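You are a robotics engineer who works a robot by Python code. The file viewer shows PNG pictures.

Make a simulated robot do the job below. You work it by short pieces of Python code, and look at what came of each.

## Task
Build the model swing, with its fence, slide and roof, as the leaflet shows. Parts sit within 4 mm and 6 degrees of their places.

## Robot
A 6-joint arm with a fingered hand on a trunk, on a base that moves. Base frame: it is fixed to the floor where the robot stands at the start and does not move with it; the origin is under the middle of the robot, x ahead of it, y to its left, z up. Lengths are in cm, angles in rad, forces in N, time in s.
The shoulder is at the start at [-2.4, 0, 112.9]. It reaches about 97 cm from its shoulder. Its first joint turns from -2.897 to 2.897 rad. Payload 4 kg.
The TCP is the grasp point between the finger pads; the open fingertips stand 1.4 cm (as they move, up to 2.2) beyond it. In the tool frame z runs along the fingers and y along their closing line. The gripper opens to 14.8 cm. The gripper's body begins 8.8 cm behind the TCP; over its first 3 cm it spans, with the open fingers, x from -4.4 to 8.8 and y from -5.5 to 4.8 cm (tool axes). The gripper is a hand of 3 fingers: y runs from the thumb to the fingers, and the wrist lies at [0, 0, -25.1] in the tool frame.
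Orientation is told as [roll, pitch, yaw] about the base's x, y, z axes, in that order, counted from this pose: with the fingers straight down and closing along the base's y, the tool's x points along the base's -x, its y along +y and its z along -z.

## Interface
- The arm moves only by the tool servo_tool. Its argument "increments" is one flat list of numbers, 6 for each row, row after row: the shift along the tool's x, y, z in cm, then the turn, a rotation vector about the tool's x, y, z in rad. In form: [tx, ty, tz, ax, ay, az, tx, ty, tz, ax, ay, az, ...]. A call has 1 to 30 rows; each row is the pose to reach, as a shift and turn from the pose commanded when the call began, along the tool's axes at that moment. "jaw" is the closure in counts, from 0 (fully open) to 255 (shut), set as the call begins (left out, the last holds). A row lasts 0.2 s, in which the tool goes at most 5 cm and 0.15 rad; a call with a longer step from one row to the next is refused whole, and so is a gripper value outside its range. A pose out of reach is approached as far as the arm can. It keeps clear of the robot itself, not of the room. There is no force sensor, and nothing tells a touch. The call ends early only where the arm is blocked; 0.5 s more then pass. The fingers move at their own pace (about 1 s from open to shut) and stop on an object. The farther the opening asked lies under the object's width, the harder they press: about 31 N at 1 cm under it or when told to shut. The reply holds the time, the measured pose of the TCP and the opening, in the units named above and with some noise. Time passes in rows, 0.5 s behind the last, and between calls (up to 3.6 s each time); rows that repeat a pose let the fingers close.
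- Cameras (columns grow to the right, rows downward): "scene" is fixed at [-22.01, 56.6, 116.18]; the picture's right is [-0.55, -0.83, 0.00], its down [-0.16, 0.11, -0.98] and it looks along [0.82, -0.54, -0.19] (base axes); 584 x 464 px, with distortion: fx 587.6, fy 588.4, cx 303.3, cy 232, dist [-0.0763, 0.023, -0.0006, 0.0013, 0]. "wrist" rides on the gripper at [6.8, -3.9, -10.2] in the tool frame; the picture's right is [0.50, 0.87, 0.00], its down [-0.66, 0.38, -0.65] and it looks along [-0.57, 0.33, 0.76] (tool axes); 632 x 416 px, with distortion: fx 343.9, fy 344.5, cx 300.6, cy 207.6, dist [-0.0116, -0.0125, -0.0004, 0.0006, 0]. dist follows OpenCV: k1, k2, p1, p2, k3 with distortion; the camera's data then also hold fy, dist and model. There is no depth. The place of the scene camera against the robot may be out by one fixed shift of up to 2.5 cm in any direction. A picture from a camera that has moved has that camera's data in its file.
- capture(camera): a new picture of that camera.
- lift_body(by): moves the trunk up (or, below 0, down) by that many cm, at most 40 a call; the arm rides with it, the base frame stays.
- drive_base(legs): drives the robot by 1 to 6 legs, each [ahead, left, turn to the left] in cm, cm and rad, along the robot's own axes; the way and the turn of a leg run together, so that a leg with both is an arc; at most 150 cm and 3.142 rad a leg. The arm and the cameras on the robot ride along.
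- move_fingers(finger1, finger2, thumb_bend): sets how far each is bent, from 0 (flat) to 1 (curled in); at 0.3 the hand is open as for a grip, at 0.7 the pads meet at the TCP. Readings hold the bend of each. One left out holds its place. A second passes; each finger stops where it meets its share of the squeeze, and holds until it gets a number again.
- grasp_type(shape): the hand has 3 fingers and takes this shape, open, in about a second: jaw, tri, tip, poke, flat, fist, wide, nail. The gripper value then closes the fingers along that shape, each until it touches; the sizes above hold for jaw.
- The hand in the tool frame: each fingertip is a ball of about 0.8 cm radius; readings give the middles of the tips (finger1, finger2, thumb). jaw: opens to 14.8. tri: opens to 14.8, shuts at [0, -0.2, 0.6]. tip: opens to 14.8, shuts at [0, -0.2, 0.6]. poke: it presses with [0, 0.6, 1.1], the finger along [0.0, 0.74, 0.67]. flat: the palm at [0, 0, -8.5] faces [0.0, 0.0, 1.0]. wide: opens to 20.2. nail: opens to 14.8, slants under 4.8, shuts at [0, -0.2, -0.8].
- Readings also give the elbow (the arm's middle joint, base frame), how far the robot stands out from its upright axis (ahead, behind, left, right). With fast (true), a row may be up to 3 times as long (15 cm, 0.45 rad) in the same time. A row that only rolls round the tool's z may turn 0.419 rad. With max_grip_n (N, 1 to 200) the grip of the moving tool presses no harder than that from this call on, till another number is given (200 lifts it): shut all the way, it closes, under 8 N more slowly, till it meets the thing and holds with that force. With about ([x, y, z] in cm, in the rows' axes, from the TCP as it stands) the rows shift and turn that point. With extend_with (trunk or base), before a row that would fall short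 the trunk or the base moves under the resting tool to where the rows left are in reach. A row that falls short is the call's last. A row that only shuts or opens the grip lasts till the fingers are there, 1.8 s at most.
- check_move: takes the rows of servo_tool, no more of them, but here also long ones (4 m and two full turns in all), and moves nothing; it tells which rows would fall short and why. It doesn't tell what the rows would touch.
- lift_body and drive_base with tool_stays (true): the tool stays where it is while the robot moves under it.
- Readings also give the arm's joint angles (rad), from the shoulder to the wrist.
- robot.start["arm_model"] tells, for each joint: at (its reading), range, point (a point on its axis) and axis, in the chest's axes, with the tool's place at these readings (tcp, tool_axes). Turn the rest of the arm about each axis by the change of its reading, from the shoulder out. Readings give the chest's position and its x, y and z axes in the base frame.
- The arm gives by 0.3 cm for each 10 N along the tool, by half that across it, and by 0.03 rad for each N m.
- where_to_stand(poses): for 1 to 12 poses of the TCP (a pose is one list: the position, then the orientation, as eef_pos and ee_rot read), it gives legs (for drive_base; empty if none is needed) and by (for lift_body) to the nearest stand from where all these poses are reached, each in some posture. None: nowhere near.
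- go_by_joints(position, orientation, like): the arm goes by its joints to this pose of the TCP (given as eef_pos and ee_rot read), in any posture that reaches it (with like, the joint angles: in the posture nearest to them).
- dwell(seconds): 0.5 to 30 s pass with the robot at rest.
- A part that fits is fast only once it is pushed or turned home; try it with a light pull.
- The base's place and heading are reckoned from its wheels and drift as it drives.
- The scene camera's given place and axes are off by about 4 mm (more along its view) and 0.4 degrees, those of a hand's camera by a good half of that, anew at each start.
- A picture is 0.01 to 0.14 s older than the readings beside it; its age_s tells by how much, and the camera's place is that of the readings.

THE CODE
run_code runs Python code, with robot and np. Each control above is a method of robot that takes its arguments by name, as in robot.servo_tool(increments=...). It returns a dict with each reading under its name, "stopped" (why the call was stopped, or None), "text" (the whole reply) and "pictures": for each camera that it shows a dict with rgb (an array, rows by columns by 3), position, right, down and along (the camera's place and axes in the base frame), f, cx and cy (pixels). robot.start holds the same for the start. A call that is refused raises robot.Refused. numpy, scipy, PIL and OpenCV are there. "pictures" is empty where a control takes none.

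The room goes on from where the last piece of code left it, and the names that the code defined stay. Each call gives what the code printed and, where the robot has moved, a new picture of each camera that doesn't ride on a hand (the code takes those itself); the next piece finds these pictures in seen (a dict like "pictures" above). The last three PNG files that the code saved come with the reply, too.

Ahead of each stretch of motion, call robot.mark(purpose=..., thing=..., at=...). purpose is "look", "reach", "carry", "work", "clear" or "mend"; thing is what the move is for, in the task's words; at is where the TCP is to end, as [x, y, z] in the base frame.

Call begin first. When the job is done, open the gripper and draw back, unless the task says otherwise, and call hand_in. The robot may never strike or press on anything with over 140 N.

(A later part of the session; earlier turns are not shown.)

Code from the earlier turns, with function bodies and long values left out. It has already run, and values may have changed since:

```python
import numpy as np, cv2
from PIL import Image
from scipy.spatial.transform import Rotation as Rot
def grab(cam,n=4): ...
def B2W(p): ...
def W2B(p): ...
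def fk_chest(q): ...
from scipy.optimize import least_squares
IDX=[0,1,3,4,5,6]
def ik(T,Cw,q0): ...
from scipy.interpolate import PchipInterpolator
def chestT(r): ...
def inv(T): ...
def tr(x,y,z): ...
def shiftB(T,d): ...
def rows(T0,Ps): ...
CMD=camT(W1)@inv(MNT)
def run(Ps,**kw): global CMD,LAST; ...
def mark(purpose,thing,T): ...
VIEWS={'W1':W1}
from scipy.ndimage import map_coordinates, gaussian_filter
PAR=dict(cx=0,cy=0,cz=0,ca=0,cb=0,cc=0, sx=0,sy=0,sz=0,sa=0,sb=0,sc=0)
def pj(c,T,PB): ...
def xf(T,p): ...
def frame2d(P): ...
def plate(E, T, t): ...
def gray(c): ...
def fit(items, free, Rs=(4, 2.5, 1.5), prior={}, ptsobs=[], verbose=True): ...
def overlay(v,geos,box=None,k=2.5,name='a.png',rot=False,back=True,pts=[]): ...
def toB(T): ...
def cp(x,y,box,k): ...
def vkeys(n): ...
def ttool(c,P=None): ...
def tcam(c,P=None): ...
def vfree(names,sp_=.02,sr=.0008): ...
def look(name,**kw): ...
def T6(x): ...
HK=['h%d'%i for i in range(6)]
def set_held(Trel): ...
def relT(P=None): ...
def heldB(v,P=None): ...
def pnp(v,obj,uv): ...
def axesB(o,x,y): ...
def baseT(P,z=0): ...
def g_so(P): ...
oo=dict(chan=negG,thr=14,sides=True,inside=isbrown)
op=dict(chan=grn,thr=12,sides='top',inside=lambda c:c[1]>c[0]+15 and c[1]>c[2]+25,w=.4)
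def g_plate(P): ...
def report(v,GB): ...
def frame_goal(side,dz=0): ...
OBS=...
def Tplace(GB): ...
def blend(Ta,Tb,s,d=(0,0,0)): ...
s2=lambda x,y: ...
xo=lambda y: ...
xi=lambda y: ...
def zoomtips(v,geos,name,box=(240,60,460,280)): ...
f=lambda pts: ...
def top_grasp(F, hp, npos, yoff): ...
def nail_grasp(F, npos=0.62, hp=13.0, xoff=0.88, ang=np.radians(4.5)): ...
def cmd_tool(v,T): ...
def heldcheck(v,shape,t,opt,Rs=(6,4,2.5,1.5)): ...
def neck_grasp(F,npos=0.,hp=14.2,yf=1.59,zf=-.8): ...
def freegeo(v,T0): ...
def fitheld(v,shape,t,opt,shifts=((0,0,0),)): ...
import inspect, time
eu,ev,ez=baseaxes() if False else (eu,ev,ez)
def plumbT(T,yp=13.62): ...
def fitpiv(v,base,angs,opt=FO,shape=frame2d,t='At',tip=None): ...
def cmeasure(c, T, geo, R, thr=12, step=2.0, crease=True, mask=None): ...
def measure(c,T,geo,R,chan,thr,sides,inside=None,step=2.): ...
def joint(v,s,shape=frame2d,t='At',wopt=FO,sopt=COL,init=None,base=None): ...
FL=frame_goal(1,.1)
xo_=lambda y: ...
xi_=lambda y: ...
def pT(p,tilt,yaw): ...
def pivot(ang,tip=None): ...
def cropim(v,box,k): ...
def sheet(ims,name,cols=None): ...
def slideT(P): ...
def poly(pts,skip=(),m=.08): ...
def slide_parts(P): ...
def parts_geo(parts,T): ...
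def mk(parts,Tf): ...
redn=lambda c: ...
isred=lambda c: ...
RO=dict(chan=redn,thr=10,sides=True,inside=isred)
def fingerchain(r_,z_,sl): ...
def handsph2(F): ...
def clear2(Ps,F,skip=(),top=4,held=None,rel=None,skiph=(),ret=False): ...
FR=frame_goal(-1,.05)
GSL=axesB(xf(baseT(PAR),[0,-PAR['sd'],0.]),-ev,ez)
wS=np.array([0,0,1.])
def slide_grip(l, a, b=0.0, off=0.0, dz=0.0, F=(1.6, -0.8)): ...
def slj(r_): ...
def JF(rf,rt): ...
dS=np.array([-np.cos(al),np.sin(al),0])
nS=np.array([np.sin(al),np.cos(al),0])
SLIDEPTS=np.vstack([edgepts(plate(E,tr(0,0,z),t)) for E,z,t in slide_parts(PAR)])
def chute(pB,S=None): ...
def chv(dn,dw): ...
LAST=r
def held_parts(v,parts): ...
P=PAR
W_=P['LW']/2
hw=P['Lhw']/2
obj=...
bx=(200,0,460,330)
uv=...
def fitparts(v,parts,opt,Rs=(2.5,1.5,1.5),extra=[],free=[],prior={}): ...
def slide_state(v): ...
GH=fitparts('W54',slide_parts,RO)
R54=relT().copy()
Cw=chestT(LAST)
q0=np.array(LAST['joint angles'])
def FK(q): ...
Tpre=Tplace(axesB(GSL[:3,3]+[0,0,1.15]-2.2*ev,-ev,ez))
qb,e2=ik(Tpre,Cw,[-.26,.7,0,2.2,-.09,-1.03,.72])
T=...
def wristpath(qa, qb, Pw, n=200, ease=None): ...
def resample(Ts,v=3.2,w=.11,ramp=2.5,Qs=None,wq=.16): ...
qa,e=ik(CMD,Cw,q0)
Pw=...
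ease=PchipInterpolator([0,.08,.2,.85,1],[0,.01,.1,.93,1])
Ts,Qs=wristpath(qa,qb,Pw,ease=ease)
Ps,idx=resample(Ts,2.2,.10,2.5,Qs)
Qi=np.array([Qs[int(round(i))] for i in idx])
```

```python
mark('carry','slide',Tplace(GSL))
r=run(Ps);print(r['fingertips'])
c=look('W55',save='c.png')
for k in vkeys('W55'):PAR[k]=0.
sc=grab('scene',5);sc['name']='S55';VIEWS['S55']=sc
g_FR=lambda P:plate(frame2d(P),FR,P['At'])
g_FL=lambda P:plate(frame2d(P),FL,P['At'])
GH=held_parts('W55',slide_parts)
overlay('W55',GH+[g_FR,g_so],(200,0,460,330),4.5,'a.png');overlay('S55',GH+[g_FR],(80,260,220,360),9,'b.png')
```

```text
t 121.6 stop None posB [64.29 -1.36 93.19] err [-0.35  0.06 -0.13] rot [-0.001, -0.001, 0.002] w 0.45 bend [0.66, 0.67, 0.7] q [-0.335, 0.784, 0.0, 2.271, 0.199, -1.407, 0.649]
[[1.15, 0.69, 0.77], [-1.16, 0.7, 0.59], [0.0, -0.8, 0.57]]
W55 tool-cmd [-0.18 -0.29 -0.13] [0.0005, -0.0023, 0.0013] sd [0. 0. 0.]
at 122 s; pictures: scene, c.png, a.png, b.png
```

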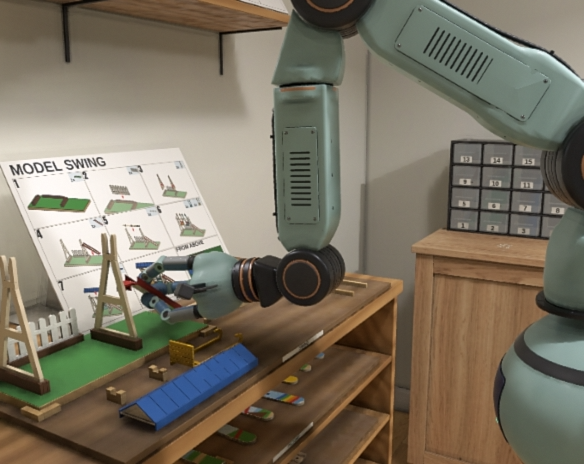

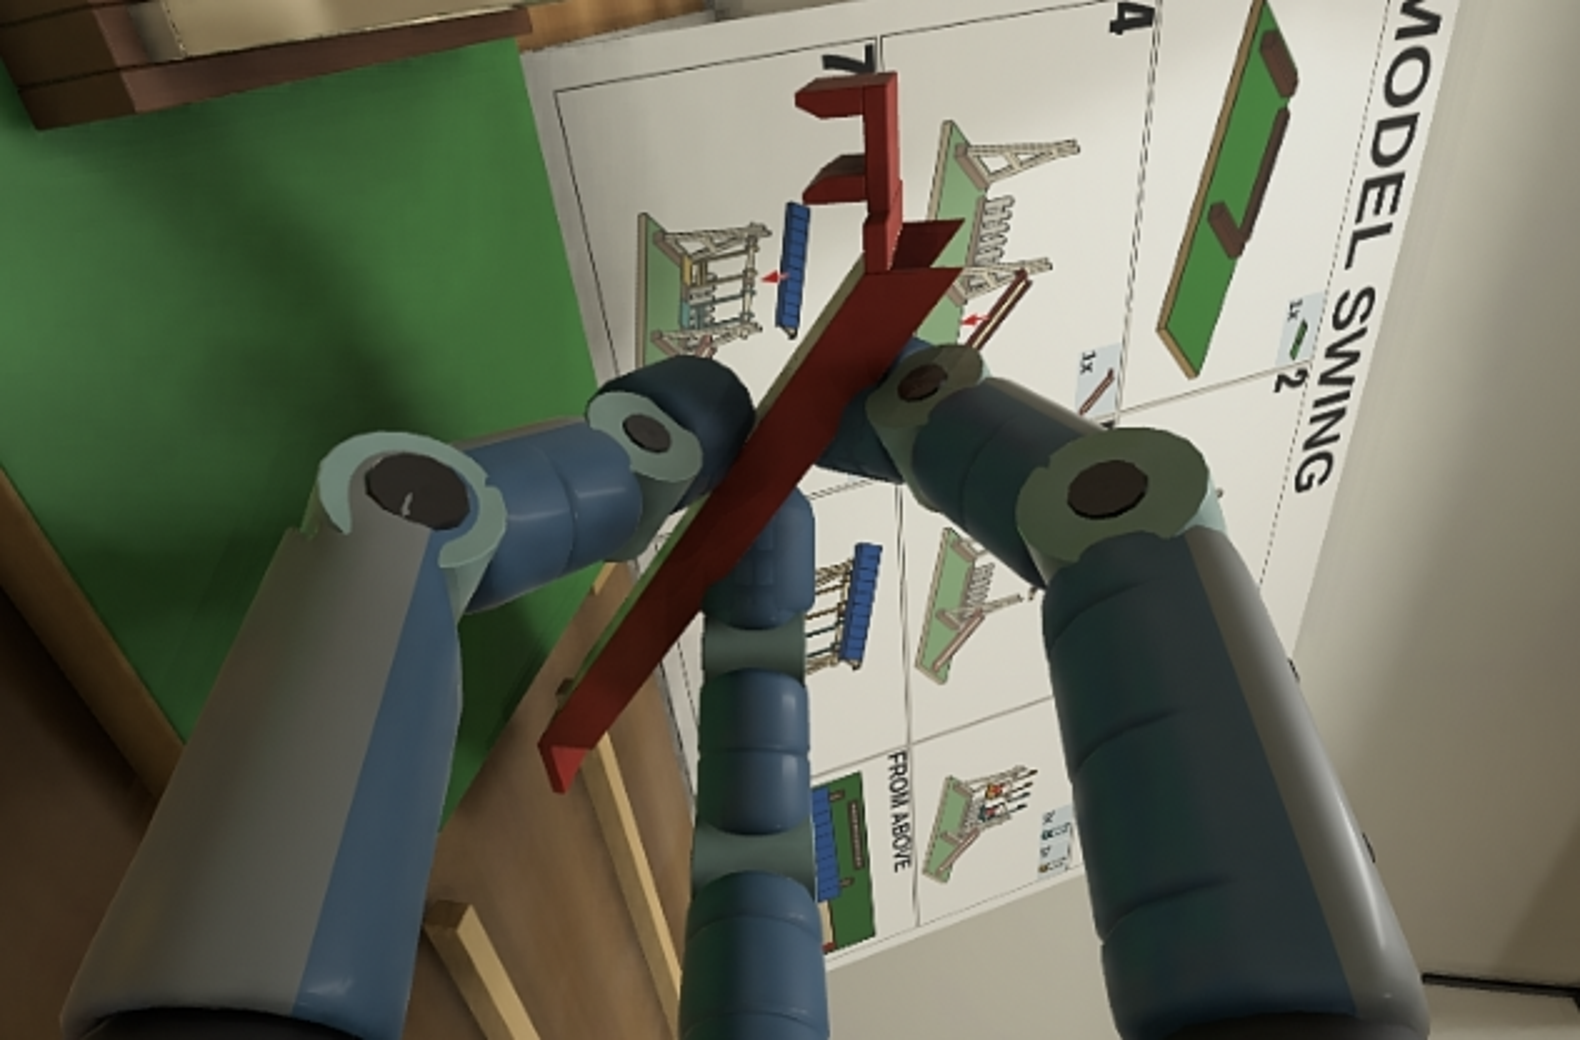

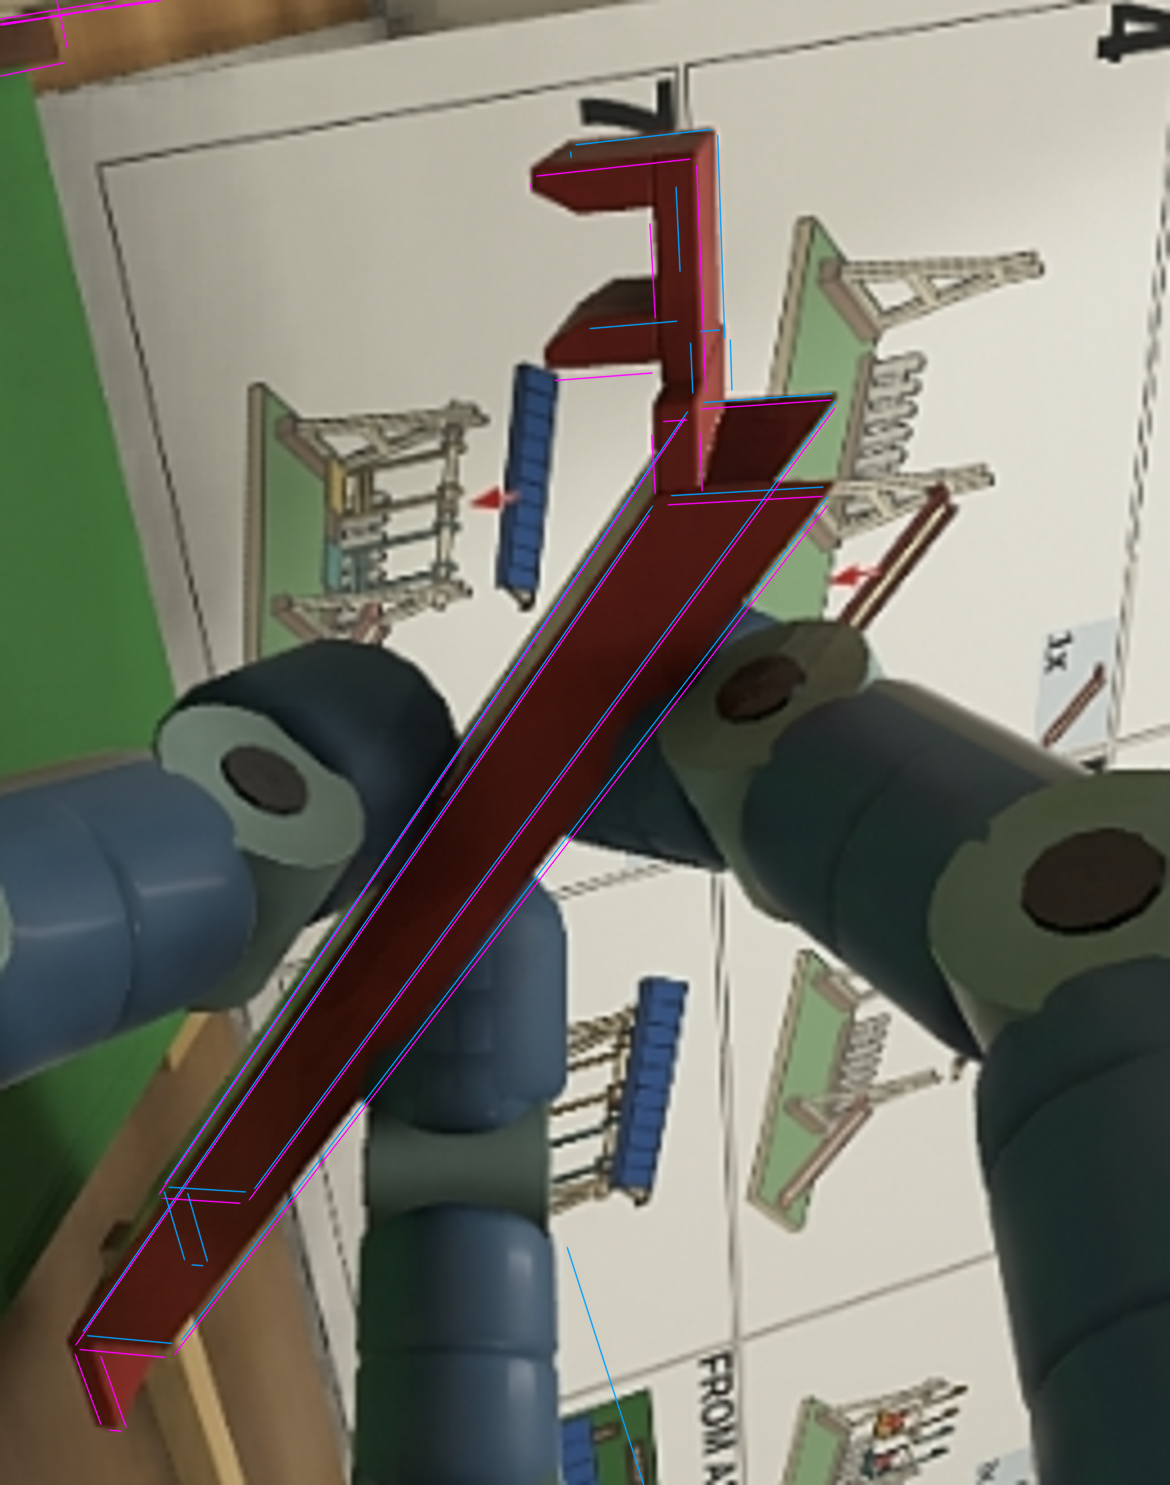

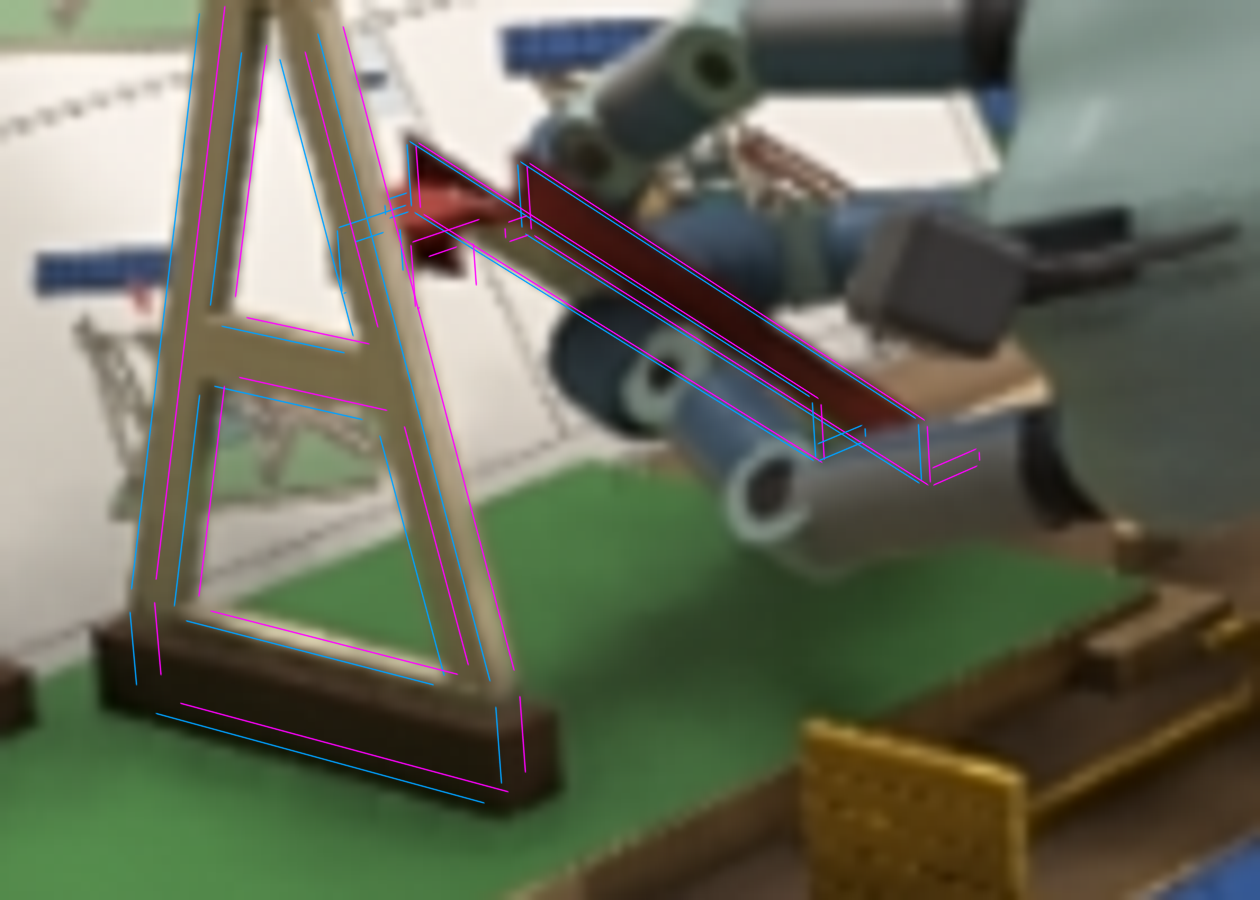

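```python
PAR.update(FRa=0.,FRz=.08,FRu=0.,FLa=0.,FLz=.1,FLu=0.)
def frT(P,s):
    k='FL' if s>0 else 'FR';return frame_goal(s,P[k+'z'])@tr(P[k+'u'],.7,0)@T6([0,0,0,P[k+'a'],0,0])@tr(0,-.7,0)
g_FR=lambda P:plate(frame2d(P),frT(P,-1),P['At'])
g_FL=lambda P:plate(frame2d(P),frT(P,1),P['At'])
hi_=dict(thr=22,sides='col',inside=lambda X,uv:X[2]>88.8)
for s in('S55',):
    fit([(s,g_FR,hi_)],['FRa','FRz'],Rs=(2,1.5),prior={'FRa':(0,.02),'FRz':(.08,.1)})
    fit([(s,g_FL,hi_)],['FLa','FLz'],Rs=(2,1.5),prior={'FLa':(0,.02),'FLz':(.1,.1)})
redw=lambda c:255-gray(c)+1.0*(c['rgb'][...,0].astype(float)-c['rgb'][...,1])
RW=dict(chan=redn,thr=12,sides=True,inside=isred)
GH=fitparts('W55',slide_parts,RW);slide_state('W55')
fr,pr=vfree(['W55'],.15,.004)
items=[('W55',g,RW) for g in GH]+[('S55',g,dict(RW,w=.7)) for g in GH]+[('W55',g_so,oo),('W55',g_plate,op)]
Ms=fit(items,fr+HK,Rs=(4,2.5,1.5),prior=pr,verbose=False);set_held(relT());print([len(M) for M in Ms],np.round([PAR[k] for k in fr],3))
report('W55',GSL);R55=relT().copy()
overlay('W55',GH+[g_FR,g_so,g_plate],(0,0,420,340),3.6,'a.png');overlay('S55',GH+[g_FR],(80,230,220,360),9,'b.png')
```

```text
S55 <lambda> 223 med 0.14 mean 0.06
{'FRa': (0.0037, 0.001), 'FRz': (0.1038, 0.015)}
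S55 <lambda> 238 med 0.10 mean -0.01
{'FLa': (0.0022, 0.001), 'FLz': (0.1636, 0.011)}
roll a 14.4 lean b -1.1 tips [[2.26, 0.84, 0.25], [4.57, 0.89, 0.38], [3.42, -0.55, 0.79]]
[124, 15, 9, 11, 45, 47, 7, 0, 1, 1, 61, 41] [ 0.05  0.12 -0.09  0.    0.    0.  ]
offset in goal axes [ 2.3   0.93 -0.19] rot deg [-1.39 -1.72 -0.81]
at 122 s; pictures: a.png, b.png
```

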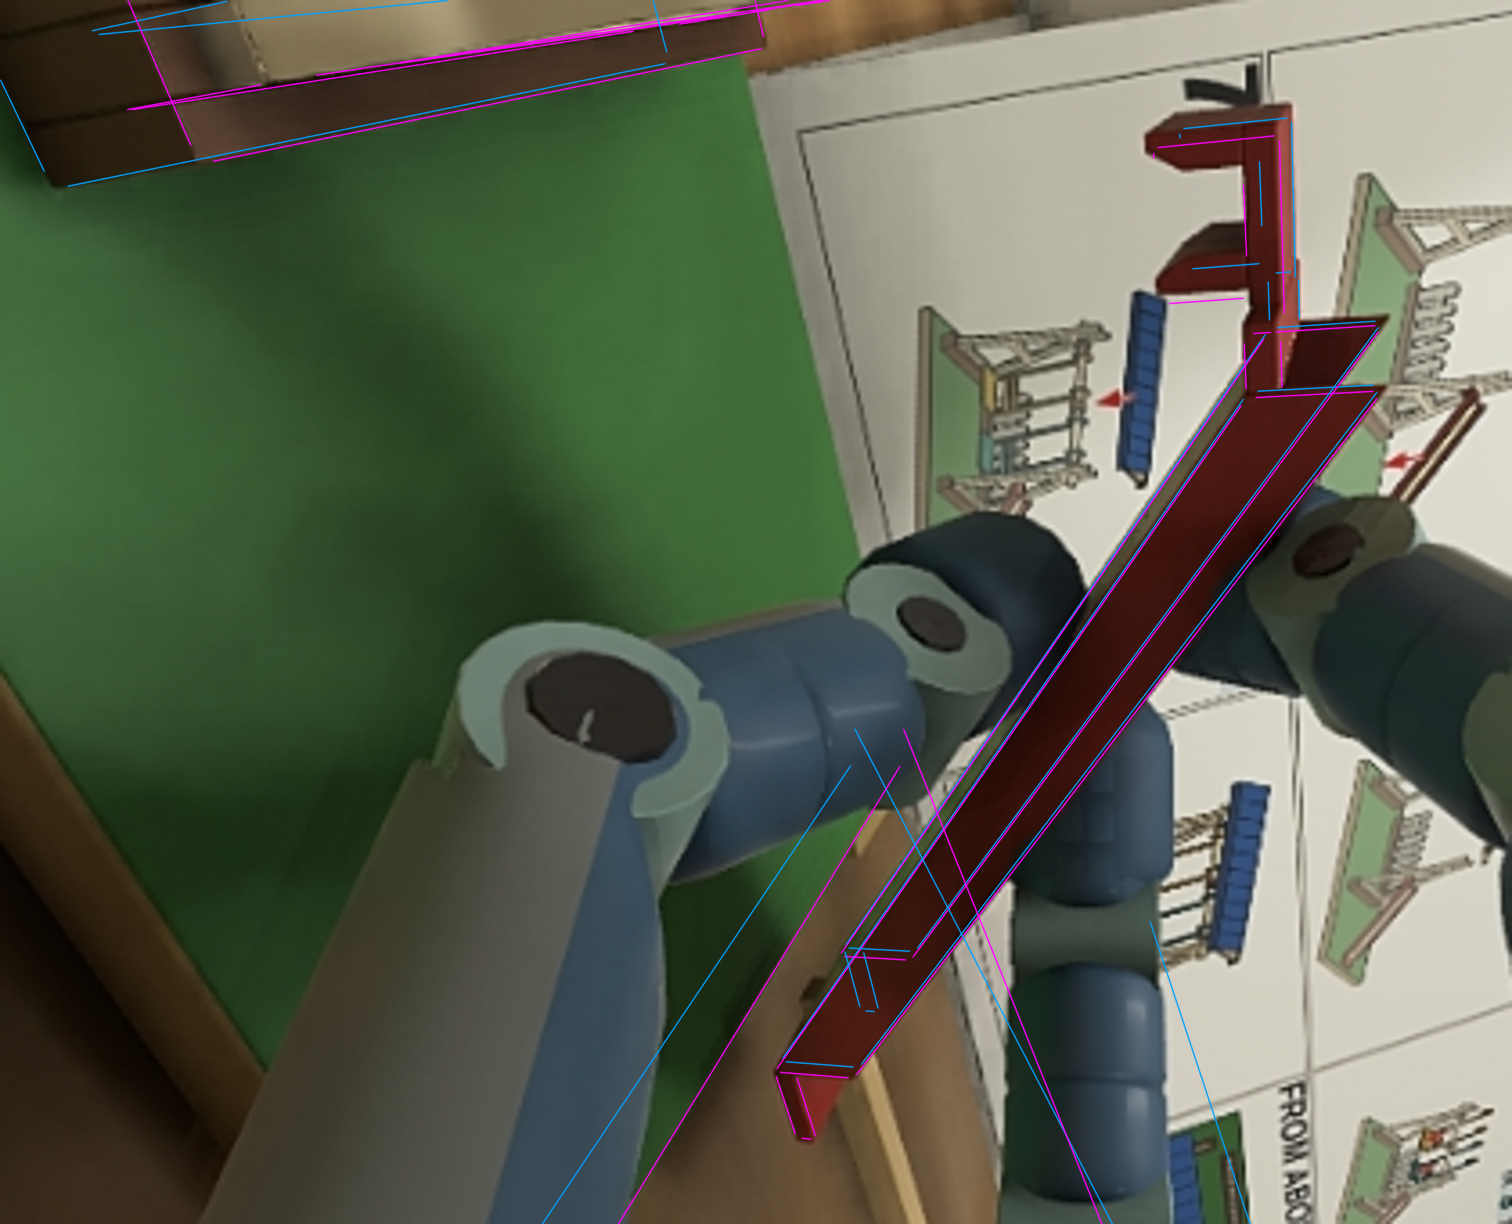

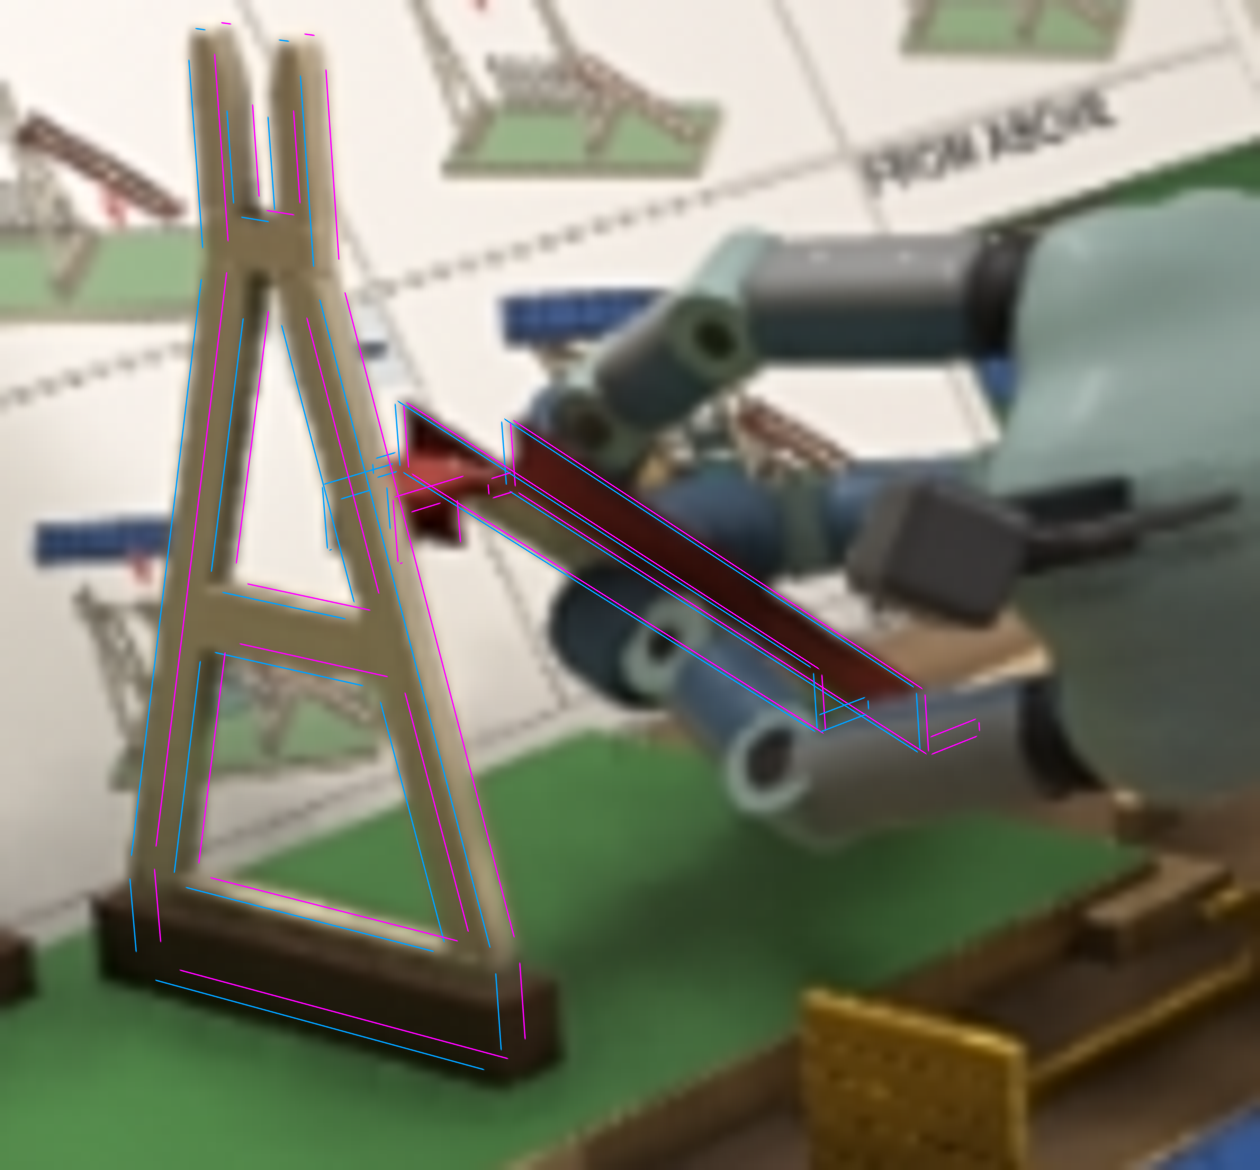

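```python
def prism(pts,T,z0,z1):
    pts=np.array(pts,float);n=len(pts);return xf(T,np.vstack([np.c_[pts,np.full(n,z0)],np.c_[pts,np.full(n,z1)]]))
def box(T,lo,hi): return prism([(lo[0],lo[1]),(hi[0],lo[1]),(hi[0],hi[1]),(lo[0],hi[1])],T,lo[2],hi[2])
def pedges(n): return [(i,(i+1)%n) for i in range(n)]+[(n+i,n+(i+1)%n) for i in range(n)]+[(i,n+i) for i in range(n)]
from scipy.spatial import ConvexHull
def model_edges(Vs):
    A=[];B_=[]
    for V in Vs:
        e=np.array(pedges(len(V)//2));A.append(V[e[:,0]]);B_.append(V[e[:,1]])
    return np.vstack(A),np.vstack(B_)
def visible(X,cb,Vs,S=None,eps=.015):
    vis=np.ones(len(X),bool);d=cb-X
    for V in Vs:
        eq=ConvexHull(V).equations;num=-(X@eq[:,:3].T+eq[:,3]+eps);den=d@eq[:,:3].T
        with np.errstate(divide='ignore',invalid='ignore'):t=num/den
        t0=np.where(den<0,t,-np.inf).max(1);t1=np.where(den>0,t,np.inf).min(1)
        vis&=~(np.maximum(t0,0)<np.minimum(t1,1))
    if S is not None:
        L=np.linalg.norm(d,axis=1);u_=d/L[:,None];w=S[None,:,:3]-X[:,None];t=np.clip(np.einsum('ijk,ik->ij',w,u_),0,L[:,None]-2.5)
        vis&=(np.linalg.norm(w-t[...,None]*u_[:,None],axis=2)>S[None,:,3]).all(1)
    return vis
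def fstate(r):
    t=np.array(r['fingertips']);F=[]
    for p,ang in zip(t,(30,150,270)):
        r_=p[0]*np.cos(np.radians(ang))+p[1]*np.sin(np.radians(ang));s0=slj(r_);F.append((r_,p[2],s0+(70-s0)*np.clip((.6-p[2])/1.4,0,1)))
    return F
def handB(v,infl=.2,wrist=True):
    c=VIEWS[v];S=handsph2(fstate(c['r']));S=S[:45] if wrist else S;return np.c_[xf(toB(ttool(c)),S[:,:3]),S[:,3]+infl]
def esamples(v,Vs,occ=(),hand=None,step=2.):
    c=VIEWS[v];T=tcam(c);cb=W2B(T[:3,3]);A,B_=model_edges(Vs);H_,W_=c['rgb'].shape[:2];I=[];Ss=[]
    z=lambda X:(B2W(X)-T[:3,3])@T[:3,2]
    for i,(a,b) in enumerate(zip(A,B_)):
        L=np.linalg.norm(b-a);zz=max(3,min(z(a),z(b)));n=int(np.clip(L*c['f']/zz/step,1,120));I+=[i]*n;Ss+=list((np.arange(n)+.5)/n)
    I=np.array(I);Ss=np.array(Ss);X=A[I]+(B_-A)[I]*Ss[:,None];pc=(B2W(X)-T[:3,3])@T[:3,:3]
    ok=(pc[:,2]>1)&(np.abs(pc[:,0])<1.05*pc[:,2])&(np.abs(pc[:,1])<.7*pc[:,2]);I,Ss,X=I[ok],Ss[ok],X[ok]
    if len(X)==0:return I,Ss,X,np.zeros((0,2)),np.zeros((0,2))
    uv=pj(c,T,X);dr=(B_-A)[I];dr/=np.linalg.norm(dr,axis=1)[:,None];tg=pj(c,T,X+.01*dr)-uv;tl=np.linalg.norm(tg,axis=1)
    S=handB(v) if 'tool' in c else (handB(hand,wrist=False) if hand else None)
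    ok=(uv[:,0]>3)&(uv[:,0]<W_-4)&(uv[:,1]>3)&(uv[:,1]<H_-4)&visible(X,cb,list(Vs)+list(occ),S)&(tl>.01*c['f']/pc[ok][:,2]*.15)
    return I[ok],Ss[ok],X[ok],uv[ok],(tg/(tl[:,None]+1e-12))[ok]
def emeasure(v,Vs,R,thr=18,occ=(),hand=None,mask=None):
    I,Ss,X,uv,tg=esamples(v,Vs,occ,hand)
    if mask is not None and len(X): k=mask(X);I,Ss,X,uv,tg=I[k],Ss[k],X[k],uv[k],tg[k]
    if len(X)==0:return np.zeros((0,6))
    img=VIEWS[v]['rgb'].astype(float);nn=np.c_[tg[:,1],-tg[:,0]];ds=np.arange(-R-1,R+1.01,.25)
    q=uv[:,None,None]+ds[None,:,None,None]*nn[:,None,None]+np.array([-.7,0,.7])[None,None,:,None]*tg[:,None,None]
    pr=np.stack([map_coordinates(img[...,ch],[q[...,1],q[...,0]],order=1,mode='nearest').mean(2) for ch in range(3)],-1)
    g=np.linalg.norm(pr[:,:-6]-pr[:,6:],axis=2);dd=ds[3:-3];kx=g.argmax(1);gm=g.max(1);ok=(gm>thr)&(kx>0)&(kx<g.shape[1]-1)
    wg=np.maximum(g-.7*gm[:,None],0)*(np.abs(np.arange(g.shape[1])[None]-kx[:,None])<=4);d0=(wg*dd).sum(1)/(wg.sum(1)+1e-9);e=uv+d0[:,None]*nn
    return np.c_[I,Ss,e,nn][ok]
def eres(v,Vs,M,P):
    A,B_=model_edges(Vs);i=M[:,0].astype(int);X=A[i]+(B_-A)[i]*M[:,1:2];return np.sum((pj(VIEWS[v],tcam(VIEWS[v],P),X)-M[:,2:4])*M[:,4:6],1)
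def efit(items,free,Rs=(3,2,1.25),prior={},ptsobs=[],verbose=True):
    # items: (view, modelfn(P), options)
    for R in Rs:
        Ms=[emeasure(v,m(PAR),R,o.get('thr',18),o['occ'](PAR) if 'occ' in o else (),o.get('hand'),o.get('mask')) for v,m,o in items]
        def f(x):
            P=dict(PAR);P.update(zip(free,x));r=[o.get('w',1)*eres(v,m(P),M,P) for (v,m,o),M in zip(items,Ms) if len(M)]
            for v,fn,uv,w in ptsobs: r.append(w*(pj(VIEWS[v],tcam(VIEWS[v],P),np.array([fn(P)]))[0]-np.array(uv)))
            return np.concatenate(r+[np.array([(P[k]-m)/s for k,(m,s) in prior.items()])])
        sol=least_squares(f,[PAR[k] for k in free],loss='cauchy',f_scale=max(.4,R/3),x_scale='jac',max_nfev=15);PAR.update(zip(free,map(float,sol.x)))
    if verbose:
        print([(v,len(M),round(float(np.median(np.abs(eres(v,m(PAR),M,PAR)))),2) if len(M) else None) for (v,m,o),M in zip(items,Ms)])
    return Ms
def eshow(v,models,box=None,k=4,name='a.png',hand=None,occ=()):
    c=VIEWS[v];H_,W_=c['rgb'].shape[:2];x0,y0,x1,y1=box or (0,0,W_,H_);im=np.array(cropim(v,(x0,y0,x1,y1),k));Vs=sum([m(PAR) for m in models],[])
    I,Ss,X,uv,tg=esamples(v,Vs,occ,hand,step=5./k)
    for p in uv: cv2.circle(im,tuple(np.round(((p-[x0,y0]+.5)*k-.5)*16).astype(int).tolist()),10,(0,255,255),-1,cv2.LINE_AA,4)
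    im=Image.fromarray(im)
    if name: im.save(name)
    return im
PAR.update(Lch=.3,Lci=.2,Lft=.25)
def slide_model(P,T):
    s1,s2,s3,H,r_,t,W,hw,ho,hi,hb,s0,rt,ch,ci,ft=[P[k] for k in('Ls1','Ls2','Ls3','LH','Lr','Lt','LW','Lhw','Lho','Lhi','Lhb','Ls0','Lrt','Lch','Lci','Lft')];W/=2;hw/=2
    rail=[(s1,H),(s2,0),(s2,r_),(s1,H+r_)];leg=[(hi,H),(hi,hb+ch),(hi+ci,hb),(ho,hb),(ho,H)]
    return [prism(rail,T,W-rt,W),prism(rail,T,-W,-W+rt),prism([(s1,H),(s2,0),(s2,t),(s1,H+t)],T,-W+rt,W-rt),box(T,(s2,0,-W),(s3,ft,W)),box(T,(s0,H,-W),(s1,H+t,W)),box(T,(-ho,H,-hw),(s0,H+t,hw)),prism(leg,T,-hw,hw),prism([(-a,b) for a,b in leg],T,-hw,hw)]
def extra_pose(name,T0):
    EX[name]=T0.copy()
    for i in range(6):PAR['%s_%d'%(name,i)]=0.
    return ['%s_%d'%(name,i) for i in range(6)]
EX={}
def exT(P,name): return EX[name]@T6([P['%s_%d'%(name,i)] for i in range(6)])
k54=extra_pose('x54',toB(ttool(VIEWS['W54']))@R54);k55=extra_pose('x55',toB(ttool(VIEWS['W55']))@R54)
mS0=lambda P:slide_model(P,slideT(P))
efit([('W55',lambda P:slide_model(P,exT(P,'x55')),{})],k55,Rs=(4,3,2))
vs=('W49','W51','W52','W53','W25','W10','W17','W11')
fr,pr=vfree(list(vs),.08,.002);dims=['LW','Ls1','Ls2','Ls3','LH','Lr','Lt','Lhw','Lho','Lhi','Lhb','Ls0','Lrt','Lch','Lci','Lft'];pr.update({k:(PAR[k],.1) for k in dims})
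t0=time.time()
efit([(v,mS0,dict(thr=14)) for v in vs]+[('W54',lambda P:slide_model(P,exT(P,'x54')),dict(thr=14)),('W55',lambda P:slide_model(P,exT(P,'x55')),dict(thr=14))],['Lu','Lv','Ly','Lz']+dims+fr+k54+k55,Rs=(2,1.5,1.25),prior=pr)
print(time.time()-t0,{k:round(PAR[k],3) for k in PAR if k[0]=='L'})
sheet([eshow('W55',[lambda P:slide_model(P,exT(P,'x55'))],(200,0,420,330),4,None),eshow('W53',[mS0],(190,0,410,330),4,None)],'a.png')
```

```text
[('W55', 1152, 0.24)]
[('W49', 1077, 0.16), ('W51', 1273, 0.13), ('W52', 1214, 0.14), ('W53', 1197, 0.15), ('W25', 977, 0.12), ('W10', 550, 0.09), ('W17', 404, 0.18), ('W11', 53, 0.11), ('W54', 1192, 0.15), ('W55', 1213, 0.14)]
24.48909878730774 {'Lu': 45.572, 'Lv': -10.392, 'Ly': -0.021, 'Lz': 87.258, 'LW': 2.603, 'Lhw': 1.623, 'Ls1': 1.403, 'Ls2': 10.446, 'Ls3': 11.848, 'LH': 6.809, 'Lr': 1.196, 'Lt': 0.28, 'Lrt': 0.0, 'Lho': 0.642, 'Lhi': 0.342, 'Lhb': 6.009, 'Ls0': 0.775, 'Lch': 0.307, 'Lci': 0.162, 'Lft': 0.276}
at 122 s; pictures: a.png
```

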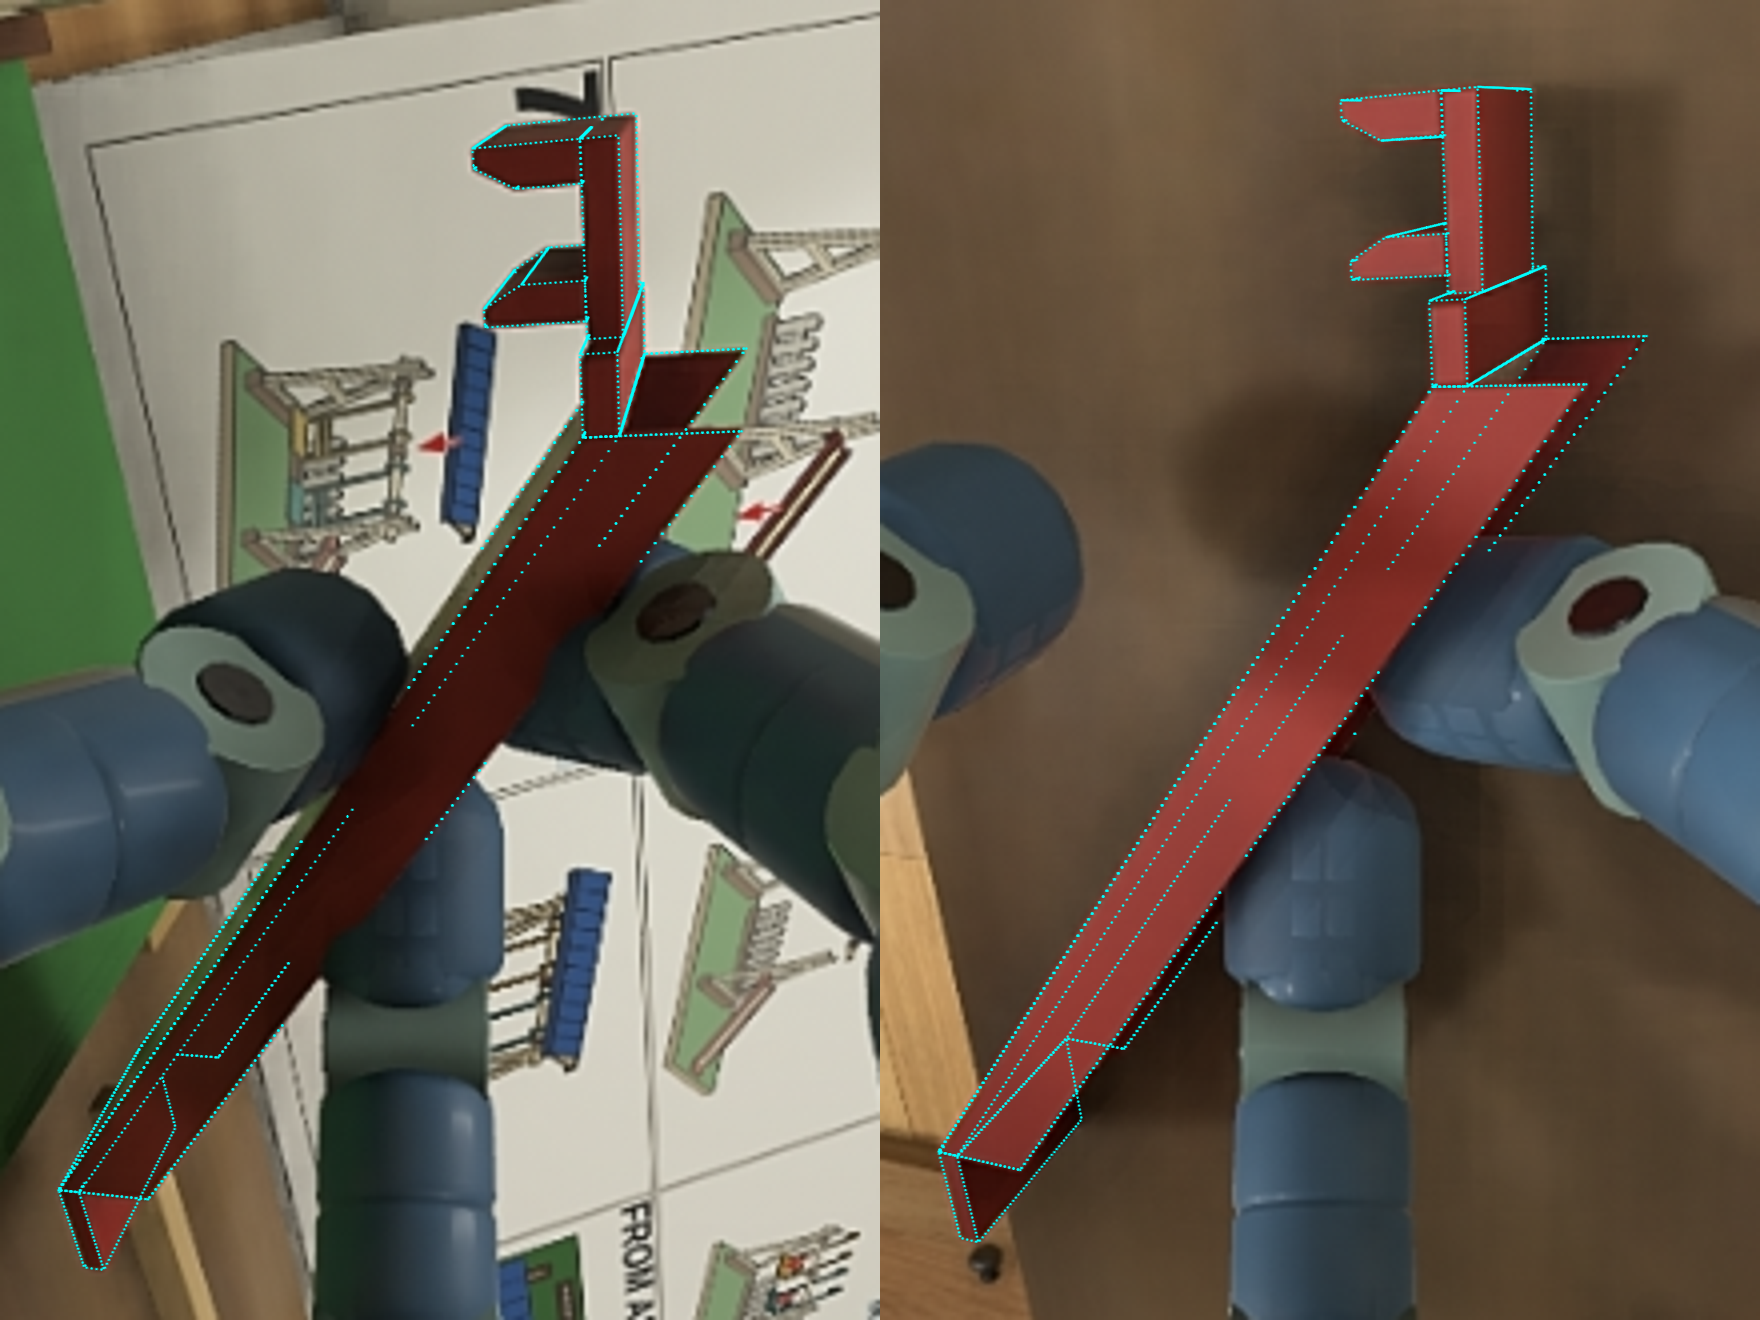

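```python
PAR['Lrt']=.2
al=np.arctan2(PAR['LH'],PAR['Ls2']-PAR['Ls1']);dS=np.array([-np.cos(al),np.sin(al),0]);nS=np.array([np.sin(al),np.cos(al),0]);top0=np.array([PAR['Ls1'],PAR['LH'],0])
def mpts(Vs,s=.3):
    A,B_=model_edges(Vs);return np.vstack([a+np.outer(np.linspace(0,1,max(2,int(np.linalg.norm(b-a)/s)+1)),b-a) for a,b in zip(A,B_)])
SLIDEPTS=mpts(slide_model(PAR,np.eye(4)))
def frame_model(P,T):
    W,b,r0,r1,t0,t1,H,fo,fi,lw=[P[k] for k in('AW','Ab','Ar0','Ar1','At0','At1','AH','Afo','Afi','Alw')];h=P['At']/2
    xo=lambda y:W/2+(fo/2-W/2)*(y-b)/(t0-b);xi=lambda y:xo(y)-lw
    leg=[(xi(b),b),(xo(b),b),(xo(t0),t0),(xi(t0),t0)];pr=[(fi/2,t1),(fo/2,t1),(fo/2,H-.3),(fo/2-.15,H),(fo/2-.42,H),(fi/2,H-.95)]
    m=lambda q:[(-a,b_) for a,b_ in q]
    return [prism(q,T,-h,h) for q in(leg,m(leg),pr,m(pr),[(-W/2,0),(W/2,0),(W/2,b),(-W/2,b)],[(-xi(r0),r0),(xi(r0),r0),(xi(r1),r1),(-xi(r1),r1)],[(-fo/2,t0),(fo/2,t0),(fo/2,t1),(-fo/2,t1)])]
def base_model(P):
    T=baseT(P);o=[box(T,(P['bo']-P['bw'],-P['bvr'],-1.2),(P['bo']+P['bw'],P['bvl'],0))]
    for s in(-1,1):o.append(box(T,(-P['sl']-P['send'],s*P['sd']-P['sw']-P['swall'],0),(P['sl']+P['send'],s*P['sd']+P['sw']+P['swall'],P['sh'])))
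    o.append(box(T,(P['qu']-P['qw']-P['qwall'],P['qv']-P['ql']-P['qend'],0),(P['qu']+P['qw']+P['qwall'],P['qv']+P['ql']+P['qend'],P['qh'])));return o
mFR=lambda P:frame_model(P,frT(P,-1));mFL=lambda P:frame_model(P,frT(P,1))
static=lambda P:base_model(P)+mFR(P)+mFL(P)
def mheld(v,model): return lambda P:model(P,heldB(v,P))
def track(v,s,model,stat=static,Rs=(3,2,1.25),thr=14,sp_=.15,sr=.003,sw=.7):
    mh=mheld(v,model);efit([(v,mh,dict(thr=thr,occ=stat))],HK,Rs=Rs);set_held(relT())
    fr,pr=vfree([v],sp_,sr);items=[(v,mh,dict(thr=thr,occ=stat)),(v,stat,dict(thr=thr,occ=mh))]+([(s,mh,dict(thr=thr,occ=stat,hand=v,w=sw))] if s else [])
    efit(items,fr+HK,Rs=Rs,prior=pr);set_held(relT());print(v,'delta',np.round([PAR[k] for k in fr],3).tolist());return mh
set_held(inv(toB(ttool(VIEWS['W55'])))@exT(PAR,'x55'))
mh=track('W55','S55',slide_model);slide_state('W55');R55=relT().copy()
GSL=axesB(xf(frT(PAR,-1),[0,PAR['Ar1'],0])-PAR['LH']*ez,-ev,ez);print(GSL[:3,3]);report('W55',GSL)
print('hook',xf(inv(GSL)@heldB('W55'),[0,PAR['LH'],0])-[0,PAR['LH'],0],'foot',xf(inv(GSL)@heldB('W55'),[11,0,0])-[11,0,0])
eshow('W55',[mh,static],(0,0,420,340),3.6,'a.png');eshow('S55',[mh,static],(80,230,220,360),9,'b.png',hand='W55');
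```

```text
[('W55', 1110, 0.2)]
[('W55', 1112, 0.21), ('W55', 504, 0.14), ('S55', 125, 0.52)]
W55 delta [0.052, 0.093, -0.007, -0.0, -0.0, -0.002]
roll a 14.7 lean b -0.3 tips [[2.33, 0.86, 0.14], [4.64, 0.91, 0.29], [3.47, -0.53, 0.7]]
[65.6   5.12 87.25]
offset in goal axes [ 2.07  0.92 -0.05] rot deg [-0.49 -0.57 -1.01]
hook [ 2.19  0.92 -0.11] foot [2.07 0.73 0.06]
at 122 s; pictures: a.png, b.png
```

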